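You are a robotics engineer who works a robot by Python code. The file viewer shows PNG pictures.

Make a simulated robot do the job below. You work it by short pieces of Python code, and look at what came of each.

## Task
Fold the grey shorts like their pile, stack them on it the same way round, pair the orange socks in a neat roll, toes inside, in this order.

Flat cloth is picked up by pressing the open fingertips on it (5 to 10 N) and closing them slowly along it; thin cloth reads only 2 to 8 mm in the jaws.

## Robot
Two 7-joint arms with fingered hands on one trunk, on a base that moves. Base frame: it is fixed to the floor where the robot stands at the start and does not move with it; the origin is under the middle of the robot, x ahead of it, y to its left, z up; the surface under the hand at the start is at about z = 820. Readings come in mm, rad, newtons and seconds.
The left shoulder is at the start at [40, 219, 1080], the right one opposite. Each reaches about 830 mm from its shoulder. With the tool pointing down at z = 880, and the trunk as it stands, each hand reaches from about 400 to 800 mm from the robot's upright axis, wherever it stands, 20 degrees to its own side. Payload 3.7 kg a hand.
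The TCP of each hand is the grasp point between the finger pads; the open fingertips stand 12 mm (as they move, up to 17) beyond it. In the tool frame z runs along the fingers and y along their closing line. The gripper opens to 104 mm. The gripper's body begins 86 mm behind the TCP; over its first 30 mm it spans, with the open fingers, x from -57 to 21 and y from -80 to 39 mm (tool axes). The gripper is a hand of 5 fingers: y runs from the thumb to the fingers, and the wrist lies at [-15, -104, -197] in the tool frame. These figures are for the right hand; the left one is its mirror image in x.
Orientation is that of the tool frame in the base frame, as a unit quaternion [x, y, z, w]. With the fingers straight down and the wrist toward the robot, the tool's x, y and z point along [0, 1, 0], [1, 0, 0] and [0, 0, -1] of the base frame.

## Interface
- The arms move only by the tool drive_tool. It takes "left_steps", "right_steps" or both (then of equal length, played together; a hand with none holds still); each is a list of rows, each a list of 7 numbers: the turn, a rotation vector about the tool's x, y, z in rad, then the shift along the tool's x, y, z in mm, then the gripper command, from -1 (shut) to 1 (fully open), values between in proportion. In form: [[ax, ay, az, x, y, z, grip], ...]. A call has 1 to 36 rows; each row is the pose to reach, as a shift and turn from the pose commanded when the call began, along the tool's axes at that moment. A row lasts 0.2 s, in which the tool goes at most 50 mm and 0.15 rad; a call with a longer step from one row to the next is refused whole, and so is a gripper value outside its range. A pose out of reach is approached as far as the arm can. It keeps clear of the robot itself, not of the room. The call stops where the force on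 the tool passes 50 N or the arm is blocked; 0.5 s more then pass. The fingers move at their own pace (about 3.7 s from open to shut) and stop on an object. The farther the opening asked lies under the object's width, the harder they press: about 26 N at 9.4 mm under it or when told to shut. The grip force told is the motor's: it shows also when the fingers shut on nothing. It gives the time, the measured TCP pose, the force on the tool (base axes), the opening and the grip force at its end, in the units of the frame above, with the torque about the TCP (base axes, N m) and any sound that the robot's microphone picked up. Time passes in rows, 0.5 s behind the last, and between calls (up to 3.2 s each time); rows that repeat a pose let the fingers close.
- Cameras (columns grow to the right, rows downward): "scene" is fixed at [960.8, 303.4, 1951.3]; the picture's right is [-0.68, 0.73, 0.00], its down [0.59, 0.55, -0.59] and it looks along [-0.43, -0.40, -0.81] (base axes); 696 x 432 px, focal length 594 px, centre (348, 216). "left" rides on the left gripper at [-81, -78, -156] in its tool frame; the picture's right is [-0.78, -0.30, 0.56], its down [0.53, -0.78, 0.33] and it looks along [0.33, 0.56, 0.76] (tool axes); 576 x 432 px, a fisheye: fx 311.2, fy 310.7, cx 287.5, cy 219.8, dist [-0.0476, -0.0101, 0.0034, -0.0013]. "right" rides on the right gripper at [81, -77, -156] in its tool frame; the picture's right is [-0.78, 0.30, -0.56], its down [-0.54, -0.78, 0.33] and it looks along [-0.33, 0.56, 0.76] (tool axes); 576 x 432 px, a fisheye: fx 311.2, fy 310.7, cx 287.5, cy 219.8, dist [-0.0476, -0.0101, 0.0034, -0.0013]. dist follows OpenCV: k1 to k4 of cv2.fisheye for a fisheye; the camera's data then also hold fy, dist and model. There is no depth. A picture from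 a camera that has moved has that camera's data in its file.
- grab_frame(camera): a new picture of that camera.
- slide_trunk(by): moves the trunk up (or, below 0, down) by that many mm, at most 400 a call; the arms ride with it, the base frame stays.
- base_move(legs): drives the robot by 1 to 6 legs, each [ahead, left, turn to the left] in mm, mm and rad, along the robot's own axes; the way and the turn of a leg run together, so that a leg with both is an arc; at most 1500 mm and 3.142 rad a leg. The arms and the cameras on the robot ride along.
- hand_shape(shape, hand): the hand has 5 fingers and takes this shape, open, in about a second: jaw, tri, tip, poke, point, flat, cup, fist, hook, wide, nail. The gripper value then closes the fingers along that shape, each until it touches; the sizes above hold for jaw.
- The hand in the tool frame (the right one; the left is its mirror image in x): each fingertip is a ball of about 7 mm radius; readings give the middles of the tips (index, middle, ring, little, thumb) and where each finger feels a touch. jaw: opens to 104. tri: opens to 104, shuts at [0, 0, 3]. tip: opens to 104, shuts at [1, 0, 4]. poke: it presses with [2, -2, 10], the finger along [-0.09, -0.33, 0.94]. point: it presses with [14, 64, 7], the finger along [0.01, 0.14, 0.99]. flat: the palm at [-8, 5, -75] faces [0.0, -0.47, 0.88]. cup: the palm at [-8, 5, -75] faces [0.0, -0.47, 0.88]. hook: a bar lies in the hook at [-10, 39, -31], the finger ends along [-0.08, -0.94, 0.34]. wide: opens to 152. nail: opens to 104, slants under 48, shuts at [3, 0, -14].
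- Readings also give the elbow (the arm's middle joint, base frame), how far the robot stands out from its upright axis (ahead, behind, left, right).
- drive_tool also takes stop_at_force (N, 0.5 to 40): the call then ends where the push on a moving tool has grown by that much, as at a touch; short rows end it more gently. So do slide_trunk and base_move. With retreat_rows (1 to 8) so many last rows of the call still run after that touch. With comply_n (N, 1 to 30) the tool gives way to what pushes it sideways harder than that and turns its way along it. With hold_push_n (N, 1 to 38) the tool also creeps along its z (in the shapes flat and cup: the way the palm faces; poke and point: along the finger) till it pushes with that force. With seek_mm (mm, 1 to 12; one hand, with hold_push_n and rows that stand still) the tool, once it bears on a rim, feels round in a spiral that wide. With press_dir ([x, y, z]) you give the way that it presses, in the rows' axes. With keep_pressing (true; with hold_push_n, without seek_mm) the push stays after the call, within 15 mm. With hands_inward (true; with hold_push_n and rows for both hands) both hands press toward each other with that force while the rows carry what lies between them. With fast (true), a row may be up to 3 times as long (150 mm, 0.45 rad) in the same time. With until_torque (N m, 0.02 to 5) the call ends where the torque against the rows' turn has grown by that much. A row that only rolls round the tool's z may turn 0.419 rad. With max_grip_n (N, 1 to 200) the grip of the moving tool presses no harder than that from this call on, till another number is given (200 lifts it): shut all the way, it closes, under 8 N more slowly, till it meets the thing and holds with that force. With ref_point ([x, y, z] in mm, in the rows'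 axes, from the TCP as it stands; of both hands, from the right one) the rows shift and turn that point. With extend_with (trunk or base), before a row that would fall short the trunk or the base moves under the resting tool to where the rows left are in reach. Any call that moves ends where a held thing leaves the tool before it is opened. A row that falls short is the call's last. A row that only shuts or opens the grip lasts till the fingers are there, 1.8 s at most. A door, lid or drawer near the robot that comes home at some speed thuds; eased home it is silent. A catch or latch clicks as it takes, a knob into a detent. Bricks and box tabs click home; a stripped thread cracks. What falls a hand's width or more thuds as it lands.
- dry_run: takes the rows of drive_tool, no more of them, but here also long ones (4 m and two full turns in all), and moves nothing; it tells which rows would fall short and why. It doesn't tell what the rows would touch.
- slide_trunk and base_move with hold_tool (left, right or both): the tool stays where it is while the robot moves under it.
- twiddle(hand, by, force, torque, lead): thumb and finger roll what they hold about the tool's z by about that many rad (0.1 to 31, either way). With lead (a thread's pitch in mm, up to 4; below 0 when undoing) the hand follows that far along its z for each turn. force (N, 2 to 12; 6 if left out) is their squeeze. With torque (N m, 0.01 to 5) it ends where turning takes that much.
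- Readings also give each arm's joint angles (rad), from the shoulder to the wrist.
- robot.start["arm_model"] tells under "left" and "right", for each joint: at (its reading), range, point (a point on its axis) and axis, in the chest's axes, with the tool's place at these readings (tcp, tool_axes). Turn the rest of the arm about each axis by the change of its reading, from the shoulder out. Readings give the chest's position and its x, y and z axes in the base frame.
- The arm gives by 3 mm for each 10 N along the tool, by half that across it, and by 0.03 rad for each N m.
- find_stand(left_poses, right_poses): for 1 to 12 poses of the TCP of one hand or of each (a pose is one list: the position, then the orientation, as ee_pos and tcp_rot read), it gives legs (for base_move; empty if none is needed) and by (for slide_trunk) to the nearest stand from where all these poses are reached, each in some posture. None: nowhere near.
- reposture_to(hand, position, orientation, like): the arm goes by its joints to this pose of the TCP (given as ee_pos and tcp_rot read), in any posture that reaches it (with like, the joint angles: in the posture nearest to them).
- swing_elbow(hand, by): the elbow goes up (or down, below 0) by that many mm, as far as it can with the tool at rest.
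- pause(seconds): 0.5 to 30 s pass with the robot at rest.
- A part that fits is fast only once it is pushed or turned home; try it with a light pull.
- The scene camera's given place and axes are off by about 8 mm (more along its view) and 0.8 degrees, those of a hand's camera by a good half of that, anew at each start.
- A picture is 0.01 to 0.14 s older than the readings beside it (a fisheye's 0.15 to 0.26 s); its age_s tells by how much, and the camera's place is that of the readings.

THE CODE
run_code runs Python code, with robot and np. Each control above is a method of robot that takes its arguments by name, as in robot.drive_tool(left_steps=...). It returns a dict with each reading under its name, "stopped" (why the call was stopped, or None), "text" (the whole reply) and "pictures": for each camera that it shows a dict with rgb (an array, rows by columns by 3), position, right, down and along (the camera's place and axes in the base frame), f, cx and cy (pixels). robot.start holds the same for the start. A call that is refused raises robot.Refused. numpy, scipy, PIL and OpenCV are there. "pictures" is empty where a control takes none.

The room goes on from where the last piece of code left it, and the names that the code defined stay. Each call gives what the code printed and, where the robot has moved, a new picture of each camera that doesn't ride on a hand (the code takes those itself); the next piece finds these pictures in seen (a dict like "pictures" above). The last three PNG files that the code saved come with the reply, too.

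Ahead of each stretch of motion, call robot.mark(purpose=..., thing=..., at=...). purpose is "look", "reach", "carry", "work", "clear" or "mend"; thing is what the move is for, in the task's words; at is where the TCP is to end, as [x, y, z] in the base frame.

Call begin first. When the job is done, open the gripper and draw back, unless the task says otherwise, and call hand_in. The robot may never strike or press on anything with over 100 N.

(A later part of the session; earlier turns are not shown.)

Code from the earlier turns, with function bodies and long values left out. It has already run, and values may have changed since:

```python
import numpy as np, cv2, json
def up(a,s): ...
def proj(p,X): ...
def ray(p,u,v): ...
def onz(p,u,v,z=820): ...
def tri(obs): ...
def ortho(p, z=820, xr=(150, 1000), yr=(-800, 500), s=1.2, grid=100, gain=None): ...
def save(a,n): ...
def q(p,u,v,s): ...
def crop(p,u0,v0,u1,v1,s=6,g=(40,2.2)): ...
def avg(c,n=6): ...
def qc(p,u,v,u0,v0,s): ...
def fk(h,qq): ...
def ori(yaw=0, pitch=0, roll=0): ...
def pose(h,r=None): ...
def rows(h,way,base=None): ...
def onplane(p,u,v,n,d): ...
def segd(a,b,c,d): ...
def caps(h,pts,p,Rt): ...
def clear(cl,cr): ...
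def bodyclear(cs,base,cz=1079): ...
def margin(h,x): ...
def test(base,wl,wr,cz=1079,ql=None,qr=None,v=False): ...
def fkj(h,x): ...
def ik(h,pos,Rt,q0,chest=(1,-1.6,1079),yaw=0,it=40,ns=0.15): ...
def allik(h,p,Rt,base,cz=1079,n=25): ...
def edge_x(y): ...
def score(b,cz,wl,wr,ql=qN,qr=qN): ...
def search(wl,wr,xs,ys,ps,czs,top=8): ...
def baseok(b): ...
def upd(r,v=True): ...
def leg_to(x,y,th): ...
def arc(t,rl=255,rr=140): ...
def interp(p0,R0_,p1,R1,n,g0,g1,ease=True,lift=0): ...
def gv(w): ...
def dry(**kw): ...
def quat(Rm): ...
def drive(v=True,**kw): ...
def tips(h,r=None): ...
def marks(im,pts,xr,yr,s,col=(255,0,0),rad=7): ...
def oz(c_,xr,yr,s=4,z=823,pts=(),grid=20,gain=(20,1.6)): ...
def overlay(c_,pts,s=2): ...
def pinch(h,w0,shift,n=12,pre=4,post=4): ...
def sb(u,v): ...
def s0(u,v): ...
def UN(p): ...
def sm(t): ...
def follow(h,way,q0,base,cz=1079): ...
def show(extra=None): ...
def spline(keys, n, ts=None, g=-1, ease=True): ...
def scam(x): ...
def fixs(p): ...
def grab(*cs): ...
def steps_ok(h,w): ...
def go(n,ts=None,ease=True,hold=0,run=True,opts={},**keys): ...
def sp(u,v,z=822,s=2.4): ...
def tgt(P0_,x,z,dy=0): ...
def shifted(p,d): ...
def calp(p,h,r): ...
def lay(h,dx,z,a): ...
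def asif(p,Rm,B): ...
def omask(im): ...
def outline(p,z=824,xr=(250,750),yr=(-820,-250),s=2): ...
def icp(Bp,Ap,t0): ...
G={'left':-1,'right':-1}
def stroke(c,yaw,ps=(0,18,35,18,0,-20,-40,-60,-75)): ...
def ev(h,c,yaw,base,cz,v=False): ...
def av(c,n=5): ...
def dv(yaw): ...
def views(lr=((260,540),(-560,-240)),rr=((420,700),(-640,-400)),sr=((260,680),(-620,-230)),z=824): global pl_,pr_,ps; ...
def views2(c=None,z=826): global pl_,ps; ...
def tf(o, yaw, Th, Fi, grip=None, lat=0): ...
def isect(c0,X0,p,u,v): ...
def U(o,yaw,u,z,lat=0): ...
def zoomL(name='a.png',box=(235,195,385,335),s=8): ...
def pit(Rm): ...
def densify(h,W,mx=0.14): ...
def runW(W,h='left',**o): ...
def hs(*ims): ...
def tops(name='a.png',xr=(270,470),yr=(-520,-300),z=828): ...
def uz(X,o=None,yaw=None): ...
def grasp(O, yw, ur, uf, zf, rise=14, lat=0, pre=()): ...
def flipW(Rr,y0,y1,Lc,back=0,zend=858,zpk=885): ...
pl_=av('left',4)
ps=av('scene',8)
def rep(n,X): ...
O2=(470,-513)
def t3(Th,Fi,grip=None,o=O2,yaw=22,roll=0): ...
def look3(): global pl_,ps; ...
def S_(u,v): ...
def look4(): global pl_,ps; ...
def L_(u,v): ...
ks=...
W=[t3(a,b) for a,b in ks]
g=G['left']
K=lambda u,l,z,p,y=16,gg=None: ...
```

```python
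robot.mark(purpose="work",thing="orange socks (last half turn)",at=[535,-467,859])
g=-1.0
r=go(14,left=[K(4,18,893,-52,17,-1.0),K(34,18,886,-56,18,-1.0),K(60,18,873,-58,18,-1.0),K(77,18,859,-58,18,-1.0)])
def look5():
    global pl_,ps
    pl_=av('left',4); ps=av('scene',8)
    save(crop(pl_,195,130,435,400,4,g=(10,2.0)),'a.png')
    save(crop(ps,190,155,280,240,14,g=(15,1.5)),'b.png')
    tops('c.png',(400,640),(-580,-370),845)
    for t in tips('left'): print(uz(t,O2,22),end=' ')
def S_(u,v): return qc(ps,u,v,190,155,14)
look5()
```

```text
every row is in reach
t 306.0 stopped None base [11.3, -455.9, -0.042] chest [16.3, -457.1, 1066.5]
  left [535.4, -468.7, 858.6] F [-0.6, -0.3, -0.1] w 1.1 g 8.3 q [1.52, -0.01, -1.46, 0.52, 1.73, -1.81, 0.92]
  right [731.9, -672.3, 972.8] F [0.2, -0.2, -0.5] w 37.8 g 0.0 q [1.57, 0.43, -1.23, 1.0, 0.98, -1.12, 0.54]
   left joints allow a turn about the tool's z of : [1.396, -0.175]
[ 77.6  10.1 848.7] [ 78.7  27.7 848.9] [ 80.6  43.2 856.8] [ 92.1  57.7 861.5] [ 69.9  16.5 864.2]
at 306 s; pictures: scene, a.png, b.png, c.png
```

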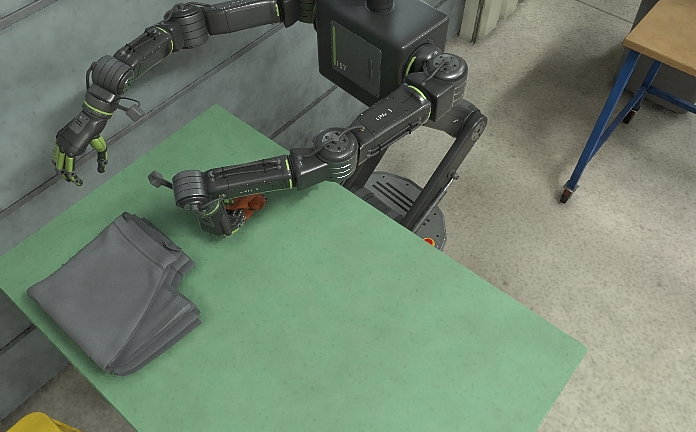

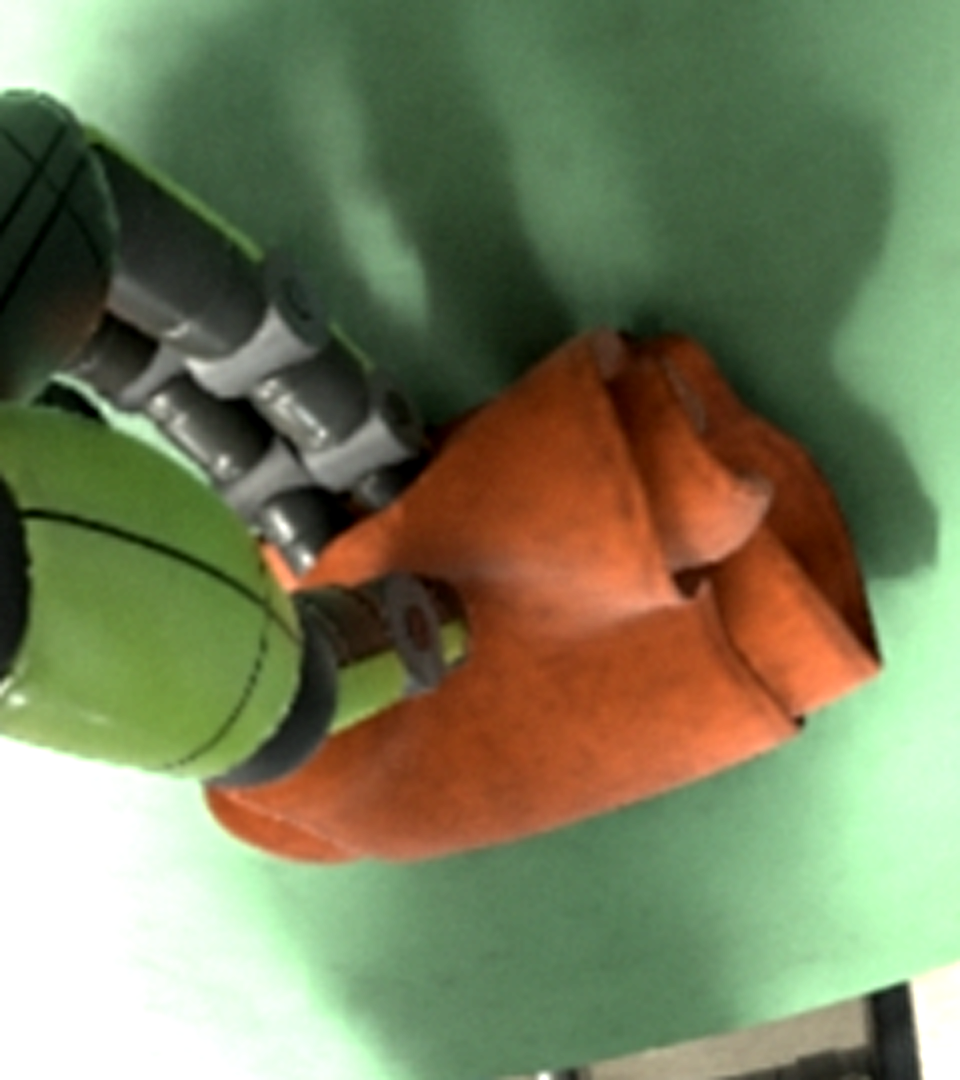

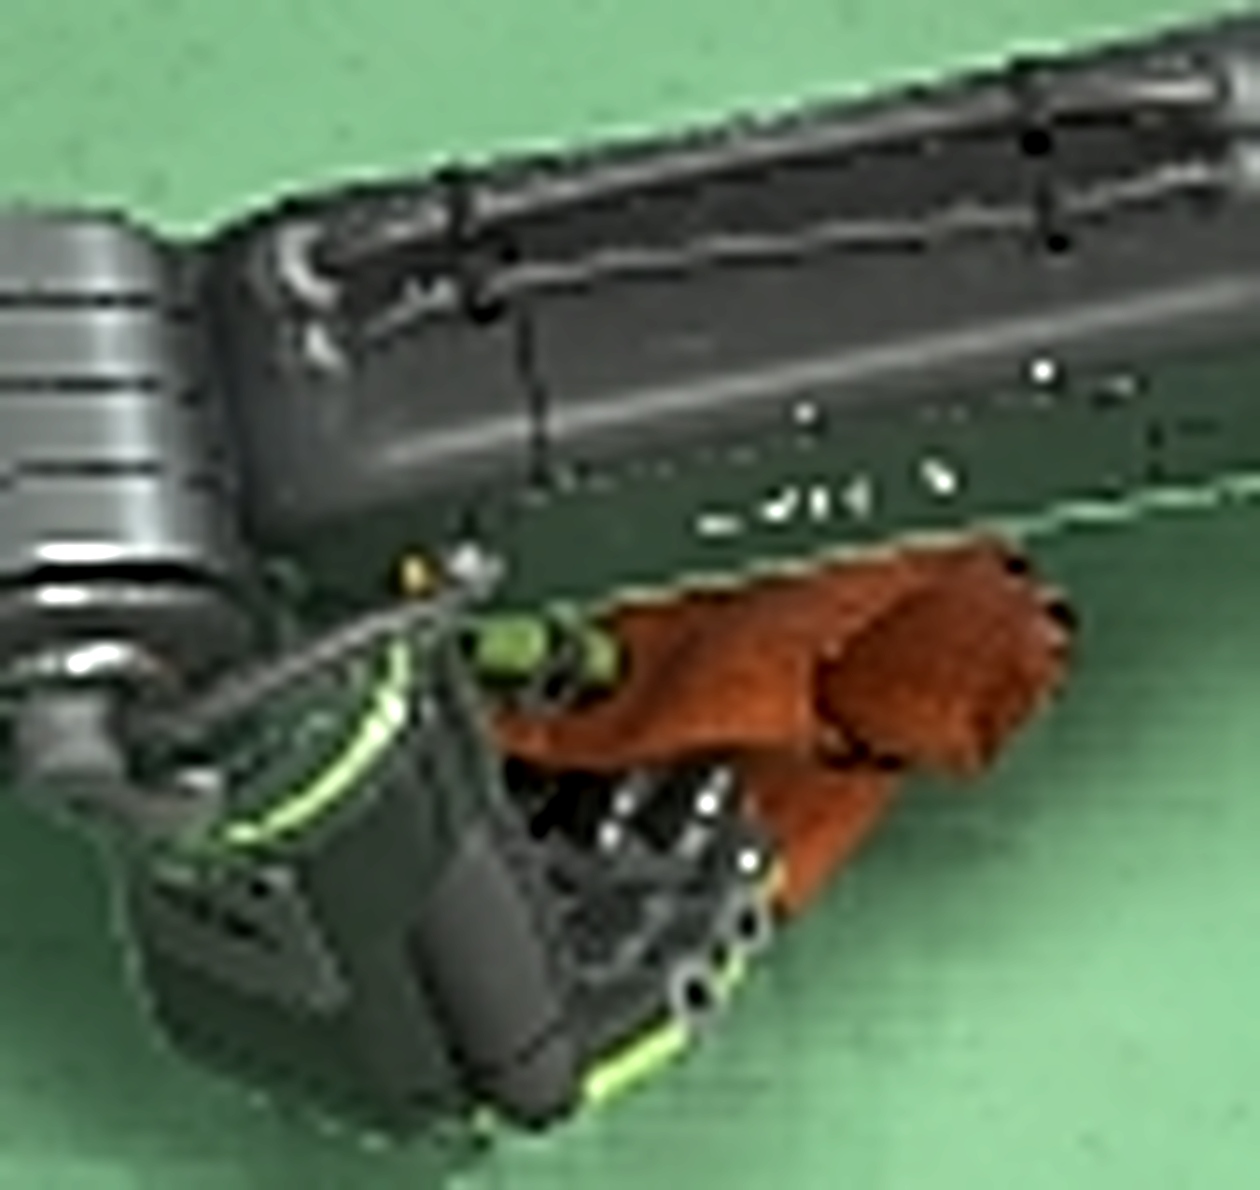

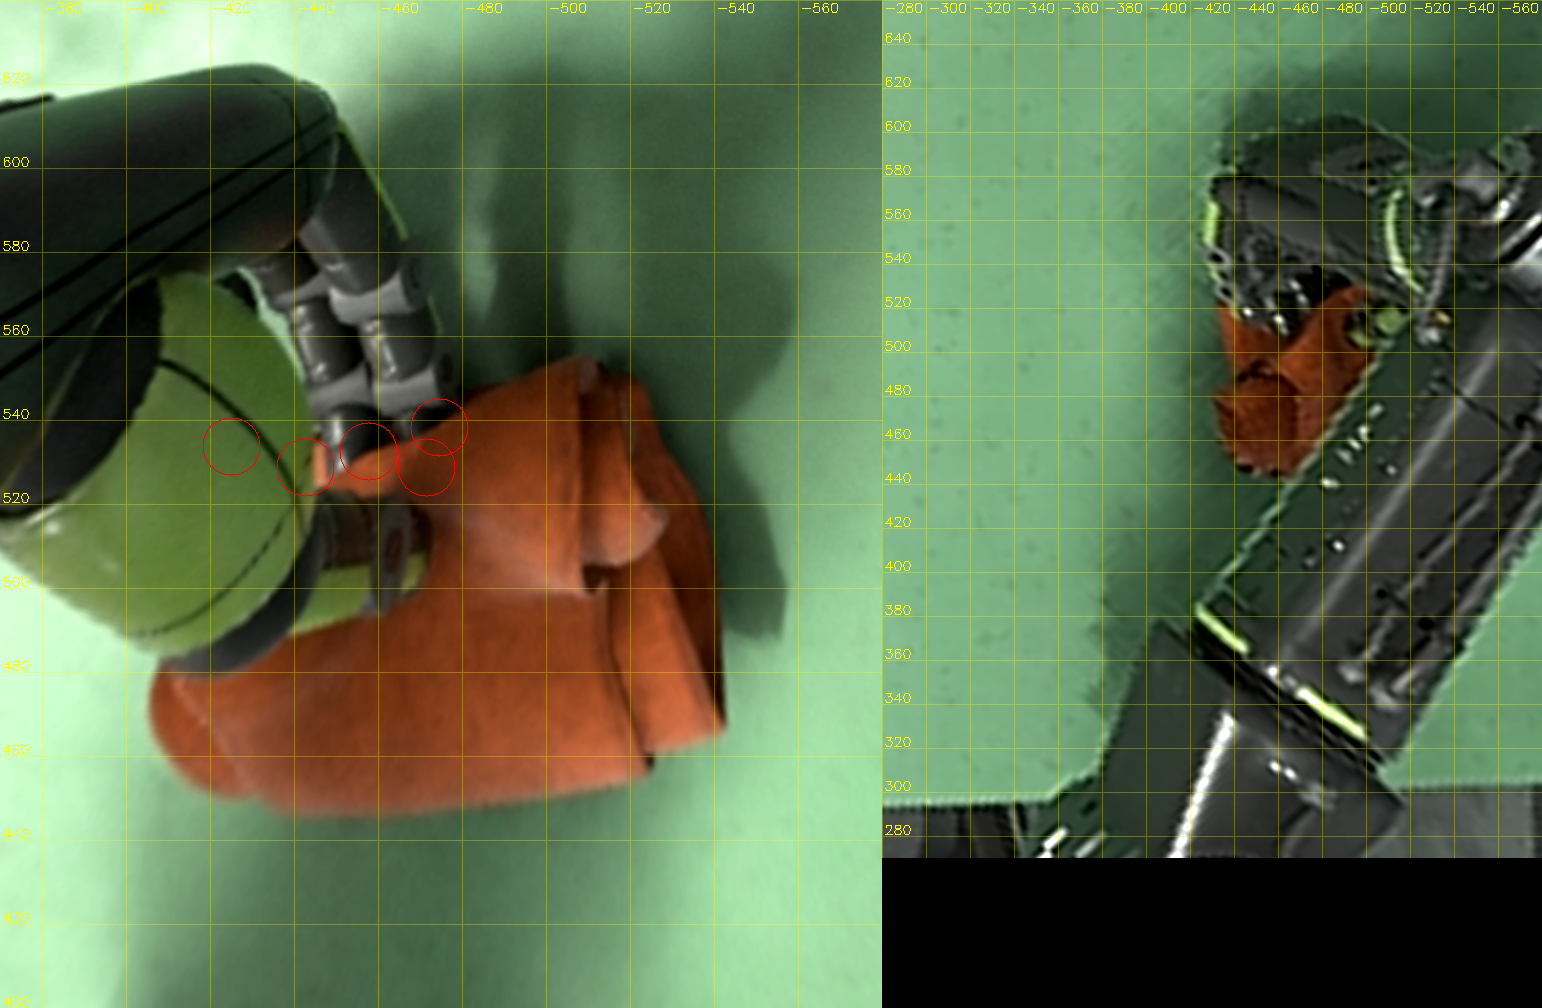

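```python
def rep(n,X): print(n,np.round(X),uz(X,O2,22))
for n,(u,v),zs in [('fold corner',(975,772),(835,848,860)),('fold left',(825,690),(850,865)),('rear rim',(1065,620),(840,855,868)),('top rim',(990,545),(860,875)),('A cuff',(790,915),(822,)),('A edge',(895,785),(822,))]:
    for z in zs: rep(n,onz(*S_(u,v),z))
for n,(u,v),zs in [('rear outer A',(800,725),(835,850)),('rear outer B',(878,665),(835,850)),('rear mid',(560,830),(850,865)),('rear inner',(380,860),(850,865)),('core inner',(215,810),(850,865)),('flap tip',(605,335),(850,865)),('B cuff',(690,340),(835,845)),('A kink',(690,595),(860,875))]:
    for z in zs: rep(n,onz(*L_(u,v),z))
save(crop(ps,232,185,275,228,26,g=(15,2.0)),'b.png')
```

```text
fold corner [ 484. -426.  835.] [ 45.7  75.8 835. ]
fold corner [ 490. -417.  848.] [ 54.   81.4 848. ]
fold corner [ 495. -410.  860.] [ 61.6  86.6 860. ]
fold left [ 496. -447.  850.] [ 48.3  51.4 850. ]
fold left [ 502. -437.  865.] [ 57.9  58.3 865. ]
rear rim [ 454. -435.  840.] [ 14.4  78.6 840. ]
rear rim [ 461. -425.  855.] [ 24.4  85.1 855. ]
rear rim [ 467. -416.  868.] [ 33.1  90.7 868. ]
top rim [ 461. -443.  860.] [ 17.5  68.7 860. ]
top rim [ 467. -433.  875.] [ 27.7  75.5 875. ]
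A cuff [ 520. -435.  822.] [ 75.4  53.7 822. ]
A edge [ 489. -442.  822.] [ 44.7  58.6 822. ]
rear outer A [ 446. -525.  835.] [-26.4  -2.4 835. ]
rear outer A [ 463. -524.  850.] [-10.4  -8.  850. ]
rear outer B [ 457. -543.  835.] [-23.5 -23.4 835. ]
rear outer B [ 473. -541.  850.] [ -7.8 -27.2 850. ]
rear mid [ 451. -473.  850.] [ -2.3  43.9 850. ]
rear mid [ 470. -477.  865.] [ 13.   33.3 865. ]
rear inner [ 454. -436.  850.] [ 14.4  77.6 850. ]
rear inner [ 472. -443.  865.] [ 28.   63.9 865. ]
core inner [ 479. -410.  850.] [ 47.1  92.1 850. ]
core inner [ 495. -420.  865.] [ 57.6  77.  865. ]
flap tip [ 557. -510.  850.] [ 81.3 -30.  850. ]
flap tip [ 565. -511.  865.] [ 88.7 -33.6 865. ]
B cuff [ 543. -523.  835.] [ 63.9 -36.3 835. ]
B cuff [ 549. -522.  845.] [ 69.4 -38.1 845. ]
A kink [ 513. -511.  860.] [ 40.2 -14.3 860. ]
A kink [ 526. -512.  875.] [ 52.2 -19.7 875. ]
at 306 s; pictures: b.png
```

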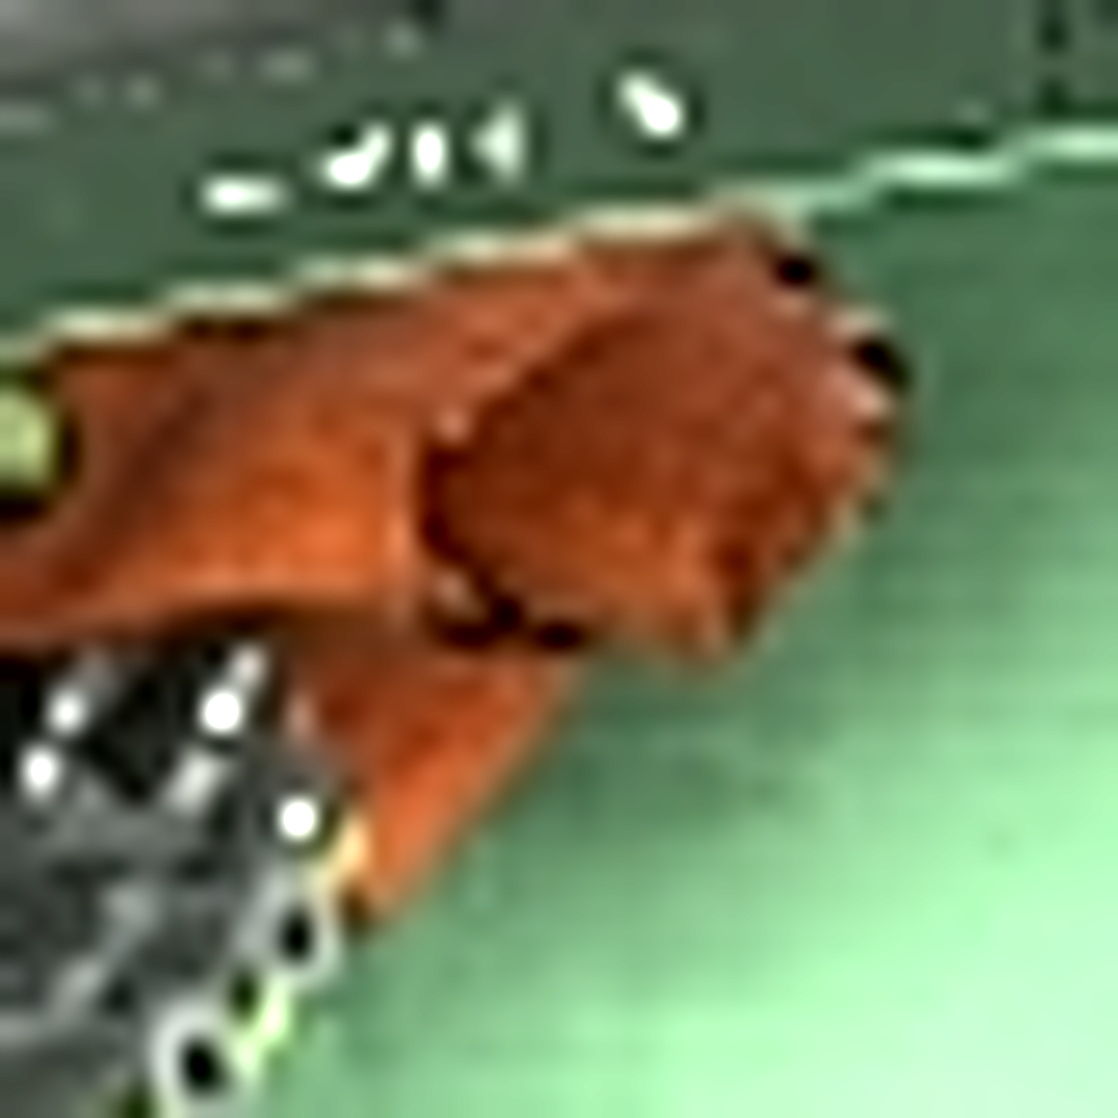

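```python
r=go(6,left=[K(87,18,855,-50,18,-1.0),K(96,18,851,-42,18,-1.0)])
look5()
```

```text
every row is in reach
t 307.4 stopped None base [11.3, -455.9, -0.042] chest [15.9, -456.7, 1063.9]
  left [552.3, -459.6, 851.9] F [-0.6, 0.0, -0.1] w 0.8 g 7.8 q [1.57, 0.14, -1.55, 0.9, 1.65, -1.62, 1.12]
  right [731.7, -672.1, 973.1] F [-0.1, 0.0, -0.7] w 37.8 g 0.0 q [1.57, 0.43, -1.23, 1.0, 0.99, -1.13, 0.54]
   left joints allow a turn about the tool's z of : [1.571, -0.524]
[ 99.2  11.9 842.6] [100.3  29.6 842.6] [100.1  45.3 850.3] [109.9  60.  857.3] [ 87.8  18.7 855.4]
at 308 s; pictures: scene, a.png, b.png, c.png
```

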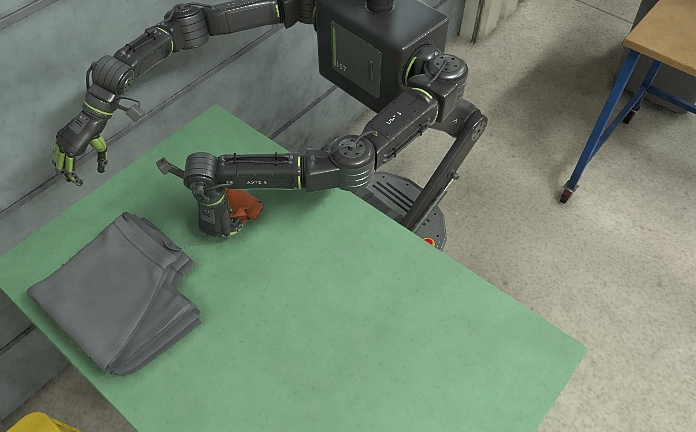

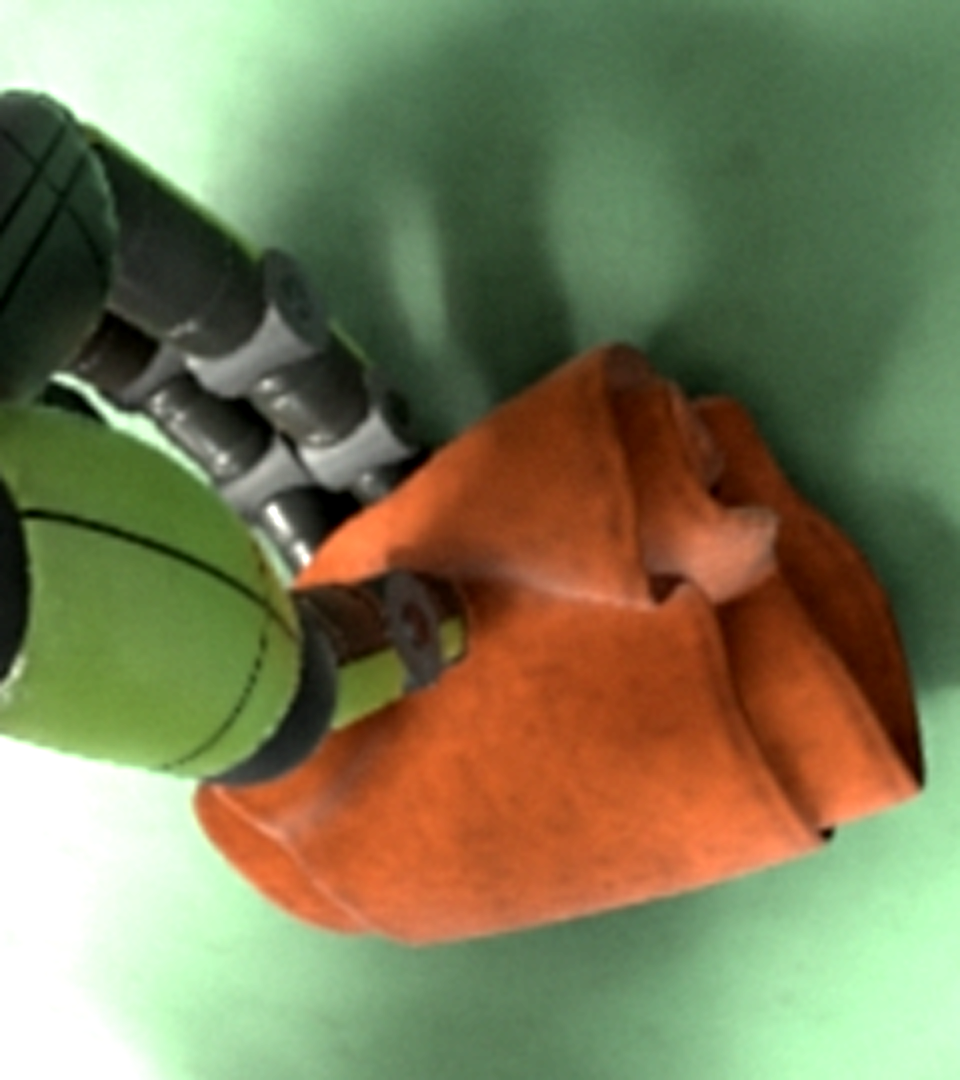

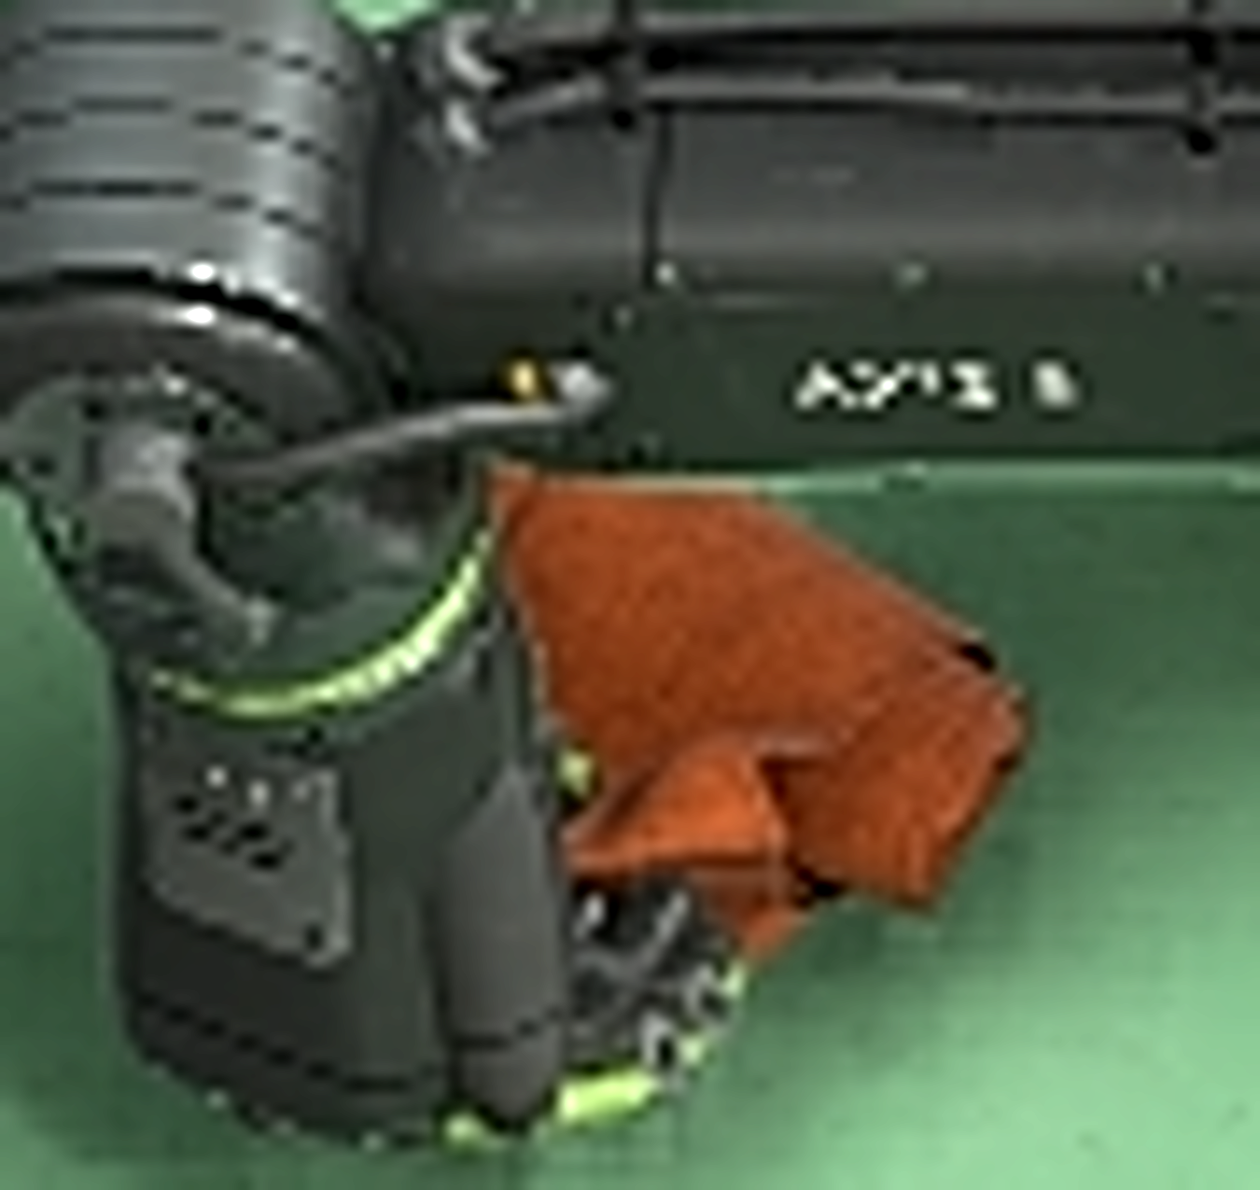

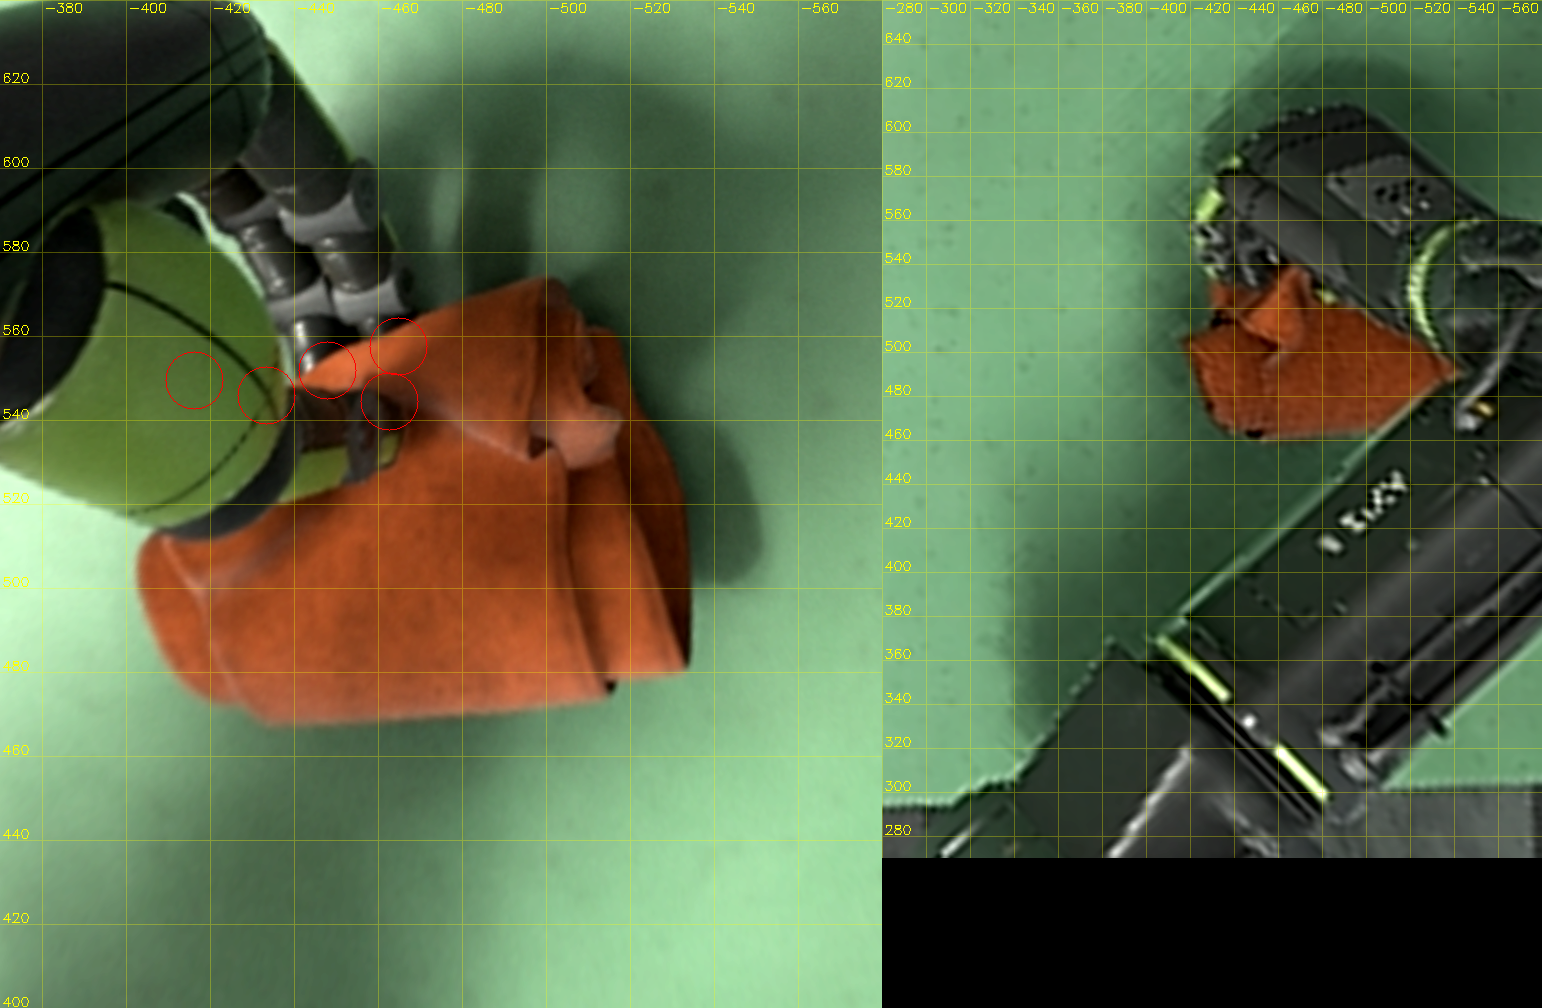

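```python
robot.mark(purpose="clear",thing="orange socks (roll)",at=[556,-460,900])
ks=[((88,19,856),(107,18,842)),((88,19,855),(118,17,843)),((88,19,855),(127,17,850)),((87,19,866),(133,16,868)),((80,19,890),(132,16,895)),((66,19,905),(124,16,908))]
r=runW([t3(a,b) for a,b in ks],max_grip_n=200)
look5()
```

```text
every row is in reach
10 rows
t 310.1 stopped None base [11.3, -455.9, -0.042] chest [15.4, -456.8, 1066.7]
  left [550.6, -461.7, 909.2] F [-0.1, -0.1, -0.2] w 43.2 g 0.0 q [1.79, 0.22, -1.74, 1.64, 1.07, -1.61, 1.8]
  right [731.9, -672.2, 972.7] F [0.2, -0.2, -0.6] w 37.8 g 0.0 q [1.57, 0.43, -1.23, 1.0, 0.98, -1.12, 0.54]
   left joints allow a turn about the tool's z of : [2.967, -1.571]
[122.3   9.9 907.4] [123.7  26.5 908.2] [124.1  44.2 911.1] [125.9  58.4 923.6] [ 64.2  18.5 904.5]
at 310 s; pictures: scene, a.png, b.png, c.png
```

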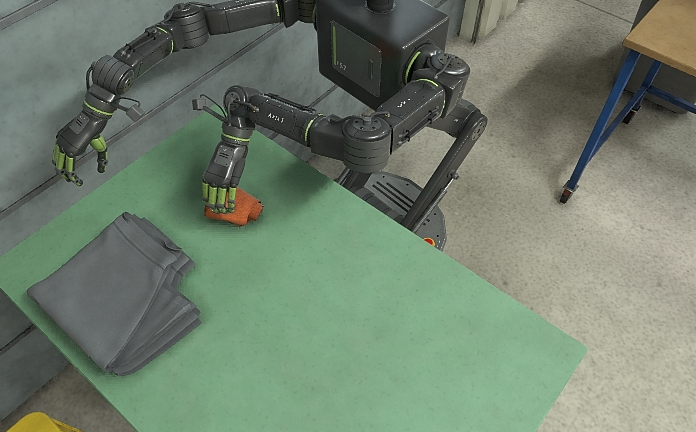

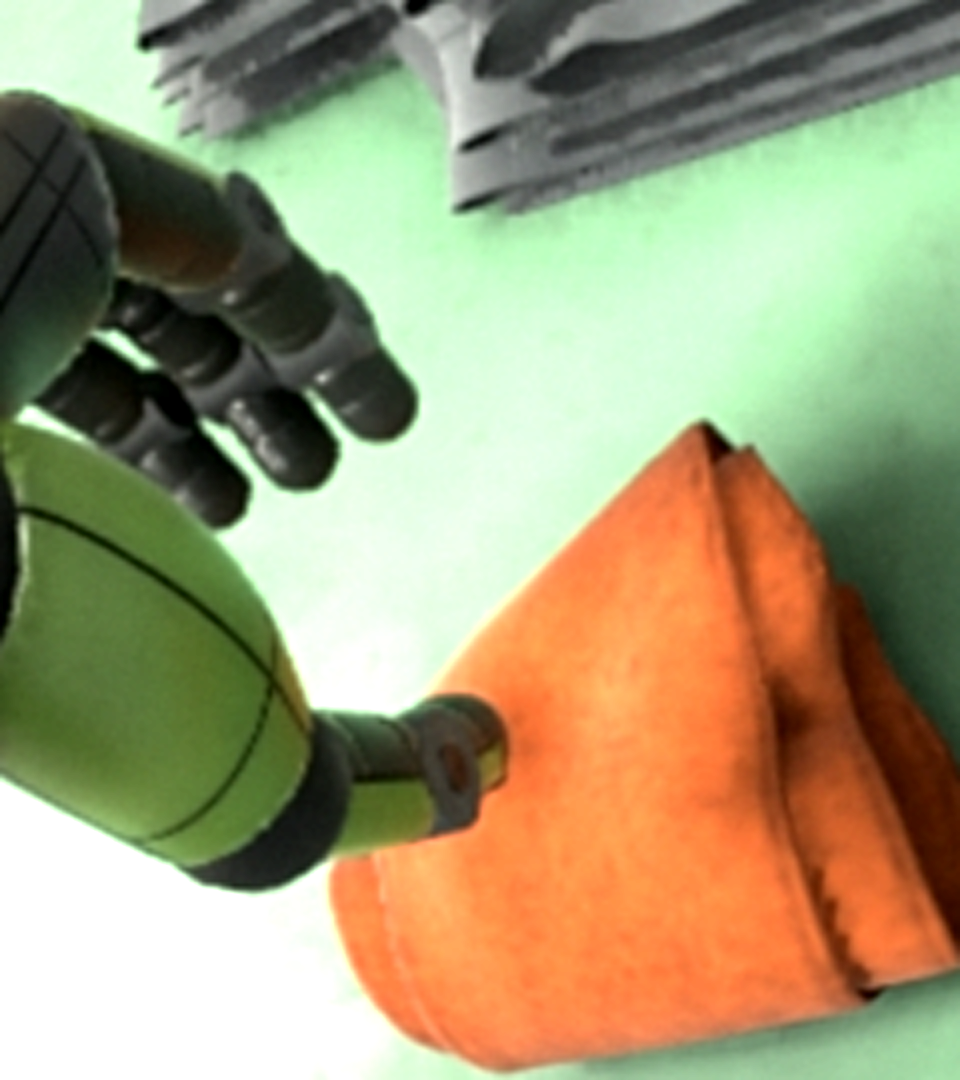

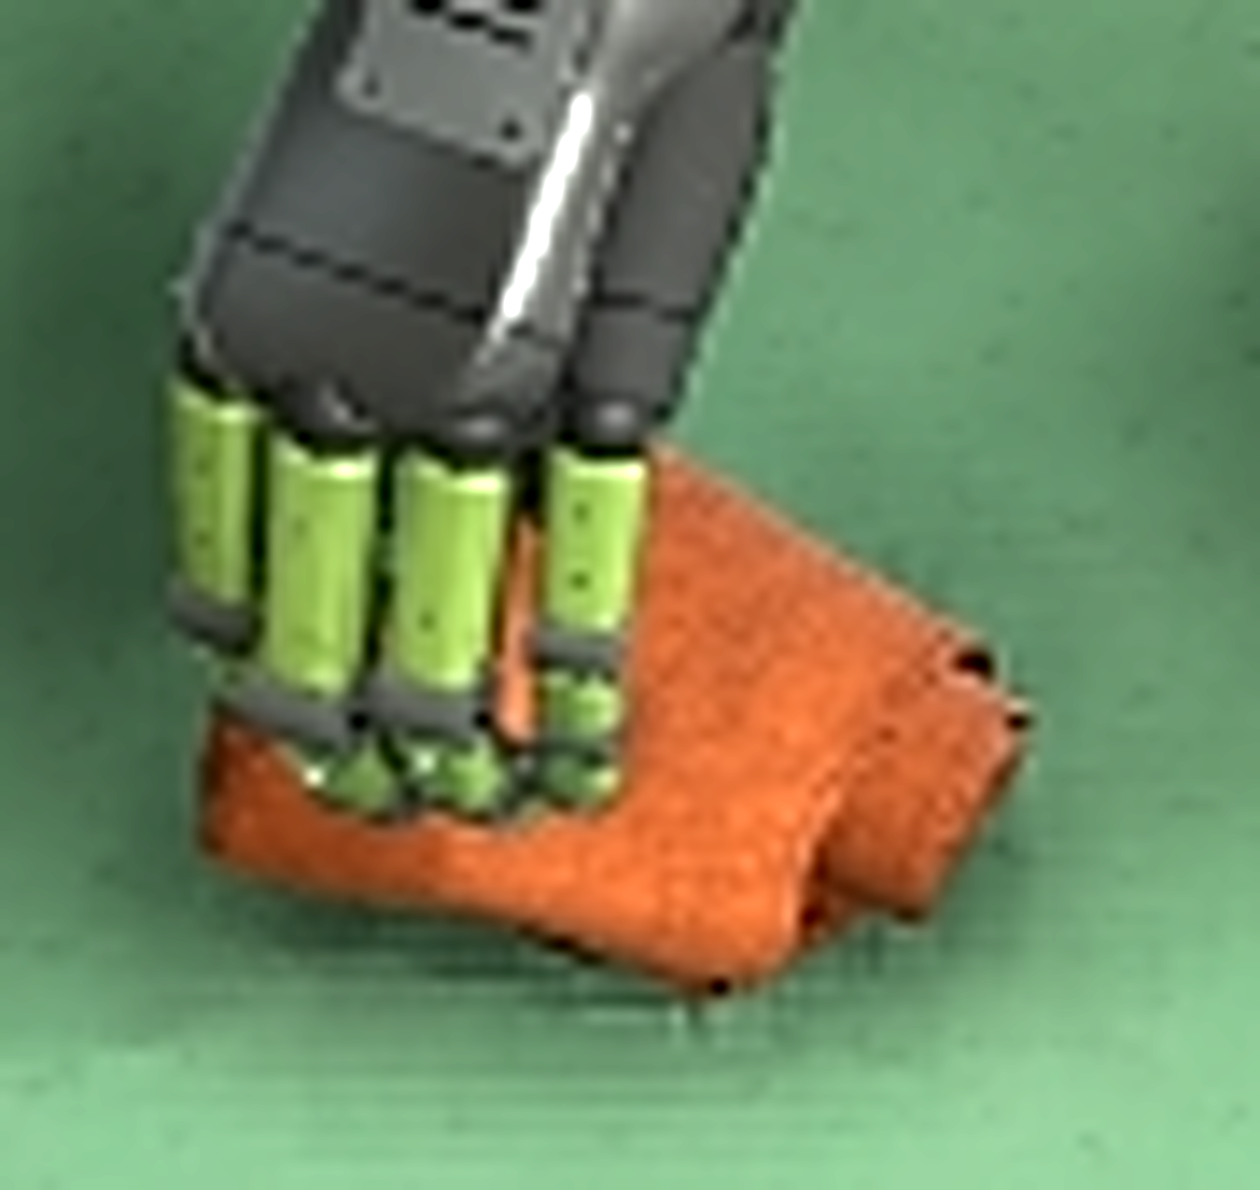

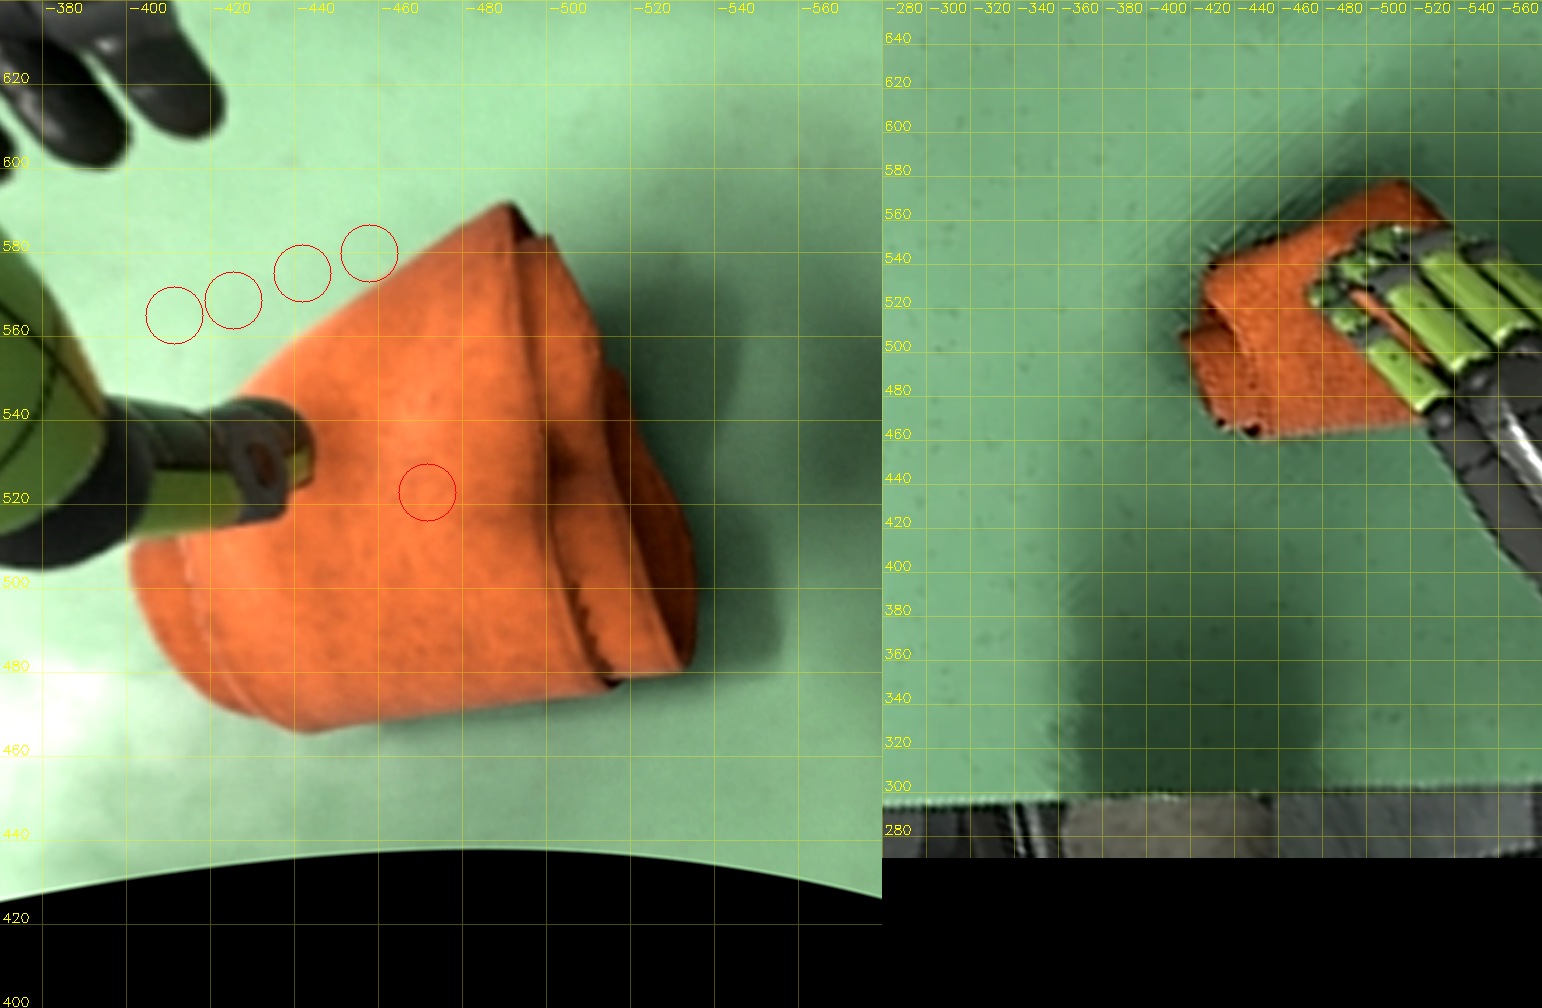

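```python
save(crop(pl_,265,220,465,410,6,g=(5,1.0)),'a.png')
def L_(u,v): return qc(pl_,u,v,195,130,4)
def rep(n,X): print(n,np.round(X),uz(X,(510,-470),10))
for n,a,b in [('flap tip',(700,425),(207,845)),('core tip front',(332,880),(925,905)),('core rear',(440,1050),(1020,715)),('A rear inner',(500,1068),(975,660))]:
    X,e=tri([L_(*a),S_(*b)]); rep(n,X); print('   ',np.round(e,1))
print(pl_['position'])
```

```text
flap tip [ 587. -495.  855.] [ 71.3 -37.8 855.3]
    [0.8 0.8]
core tip front [ 510. -404.  846.] [ 11.1  65.1 845.9]
    [3.2 3.2]
core rear [ 471. -426.  839.] [-31.   50.1 838.9]
    [1.6 1.6]
A rear inner [ 468. -440.  839.] [-36.7  36.6 838.9]
    [1.9 1.9]
[ 489.42537134 -566.06800904 1059.14512425]
at 310 s; pictures: a.png
```

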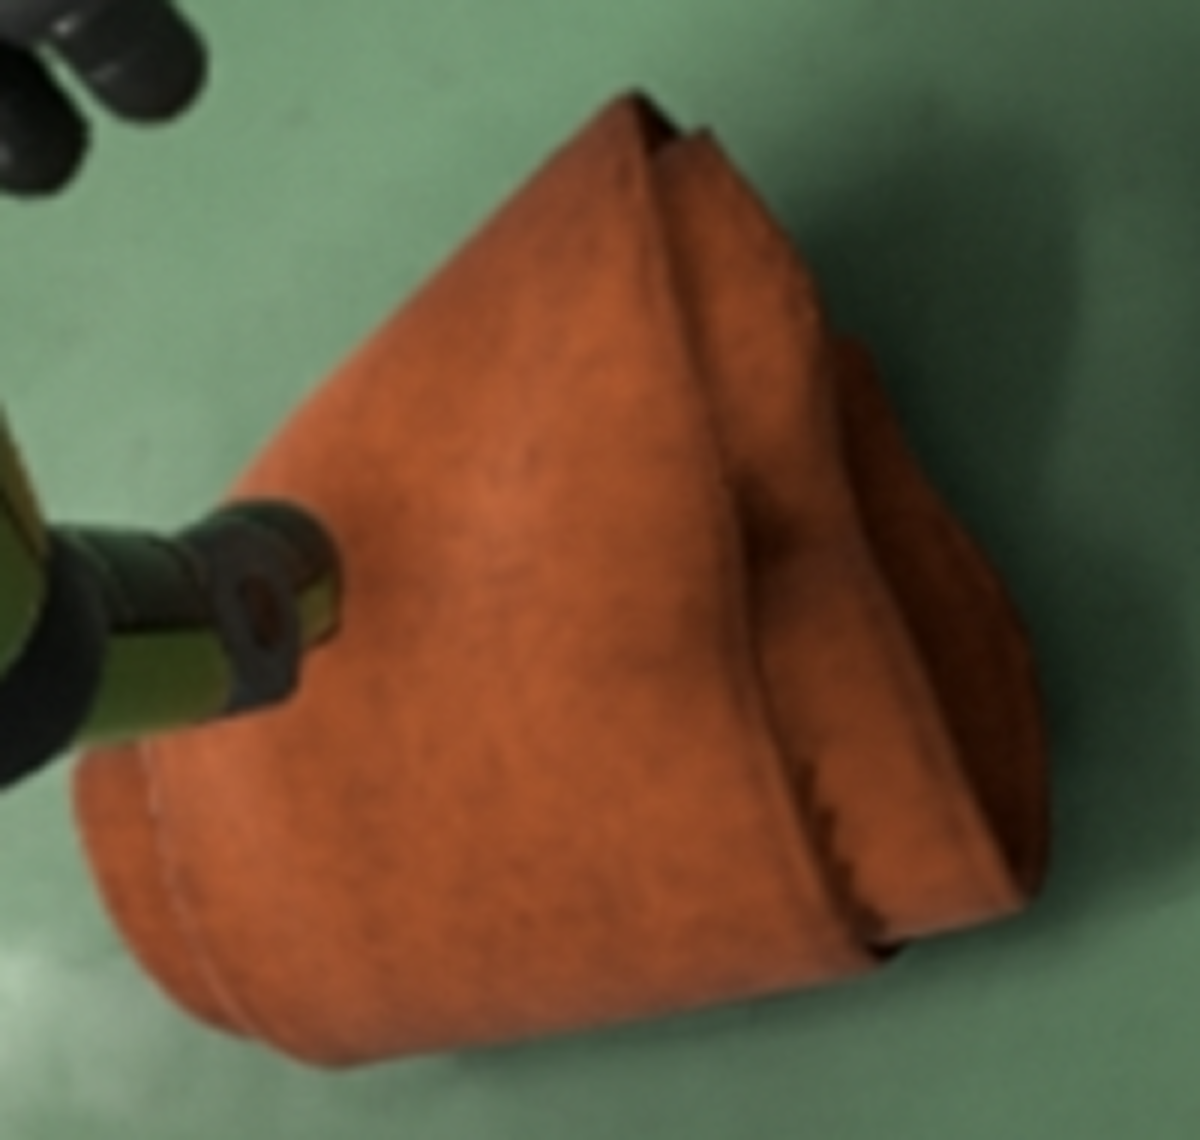

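```python
C0=(510,-404)
robot.mark(purpose="reach",thing="orange socks (roll, to snug the last wrap)",at=[503,-470,852])
ks=[((-42,-56,897),(40,-56,899)),((-60,-56,880),(41,-56,874)),((-62,-56,860),(40,-56,853)),((-62,-56,848),(32,-56,845)),((-60,-56,847),(16,-56,846)),((-58,-56,848),(2,-56,847)),((-57,-56,848),(-6,-56,848)),((-57,-56,848),(-6,-56,848))]
W=[t3(a,b,o=C0,yaw=27) for a,b in ks]
r=runW(W,max_grip_n=8)
def look6(o=C0,yaw=27):
    global pl_,ps
    pl_=av('left',4); ps=av('scene',8)
    save(crop(pl_,195,130,435,400,4,g=(10,1.6)),'a.png')
    save(crop(ps,190,155,280,240,14,g=(15,1.5)),'b.png')
    tops('c.png',(380,620),(-580,-370),848)
    for t in tips('left'): print(uz(t,o,yaw),end=' ')
look6()
```

```text
every row is in reach
19 rows
t 314.3 stopped None base [11.3, -455.9, -0.042] chest [15.3, -456.9, 1066.9]
  left [507.0, -468.9, 851.9] F [-0.2, -0.3, -0.1] w 34.3 g 3.4 q [1.69, 0.18, -1.76, 1.71, 1.08, -1.69, 2.05]
  right [731.9, -672.2, 972.8] F [0.1, -0.4, -0.5] w 37.8 g 0.1 q [1.57, 0.43, -1.23, 1.0, 0.98, -1.12, 0.54]
   left joints allow a turn about the tool's z of : [4.189, -1.571]
[-12.1 -62.6 848. ] [-10.6 -45.5 848.8] [-12.9 -28.  850.6] [-11.8 -13.5 864.9] [-52.9 -55.8 849.7]
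at 315 s; pictures: scene, a.png, b.png, c.png
```

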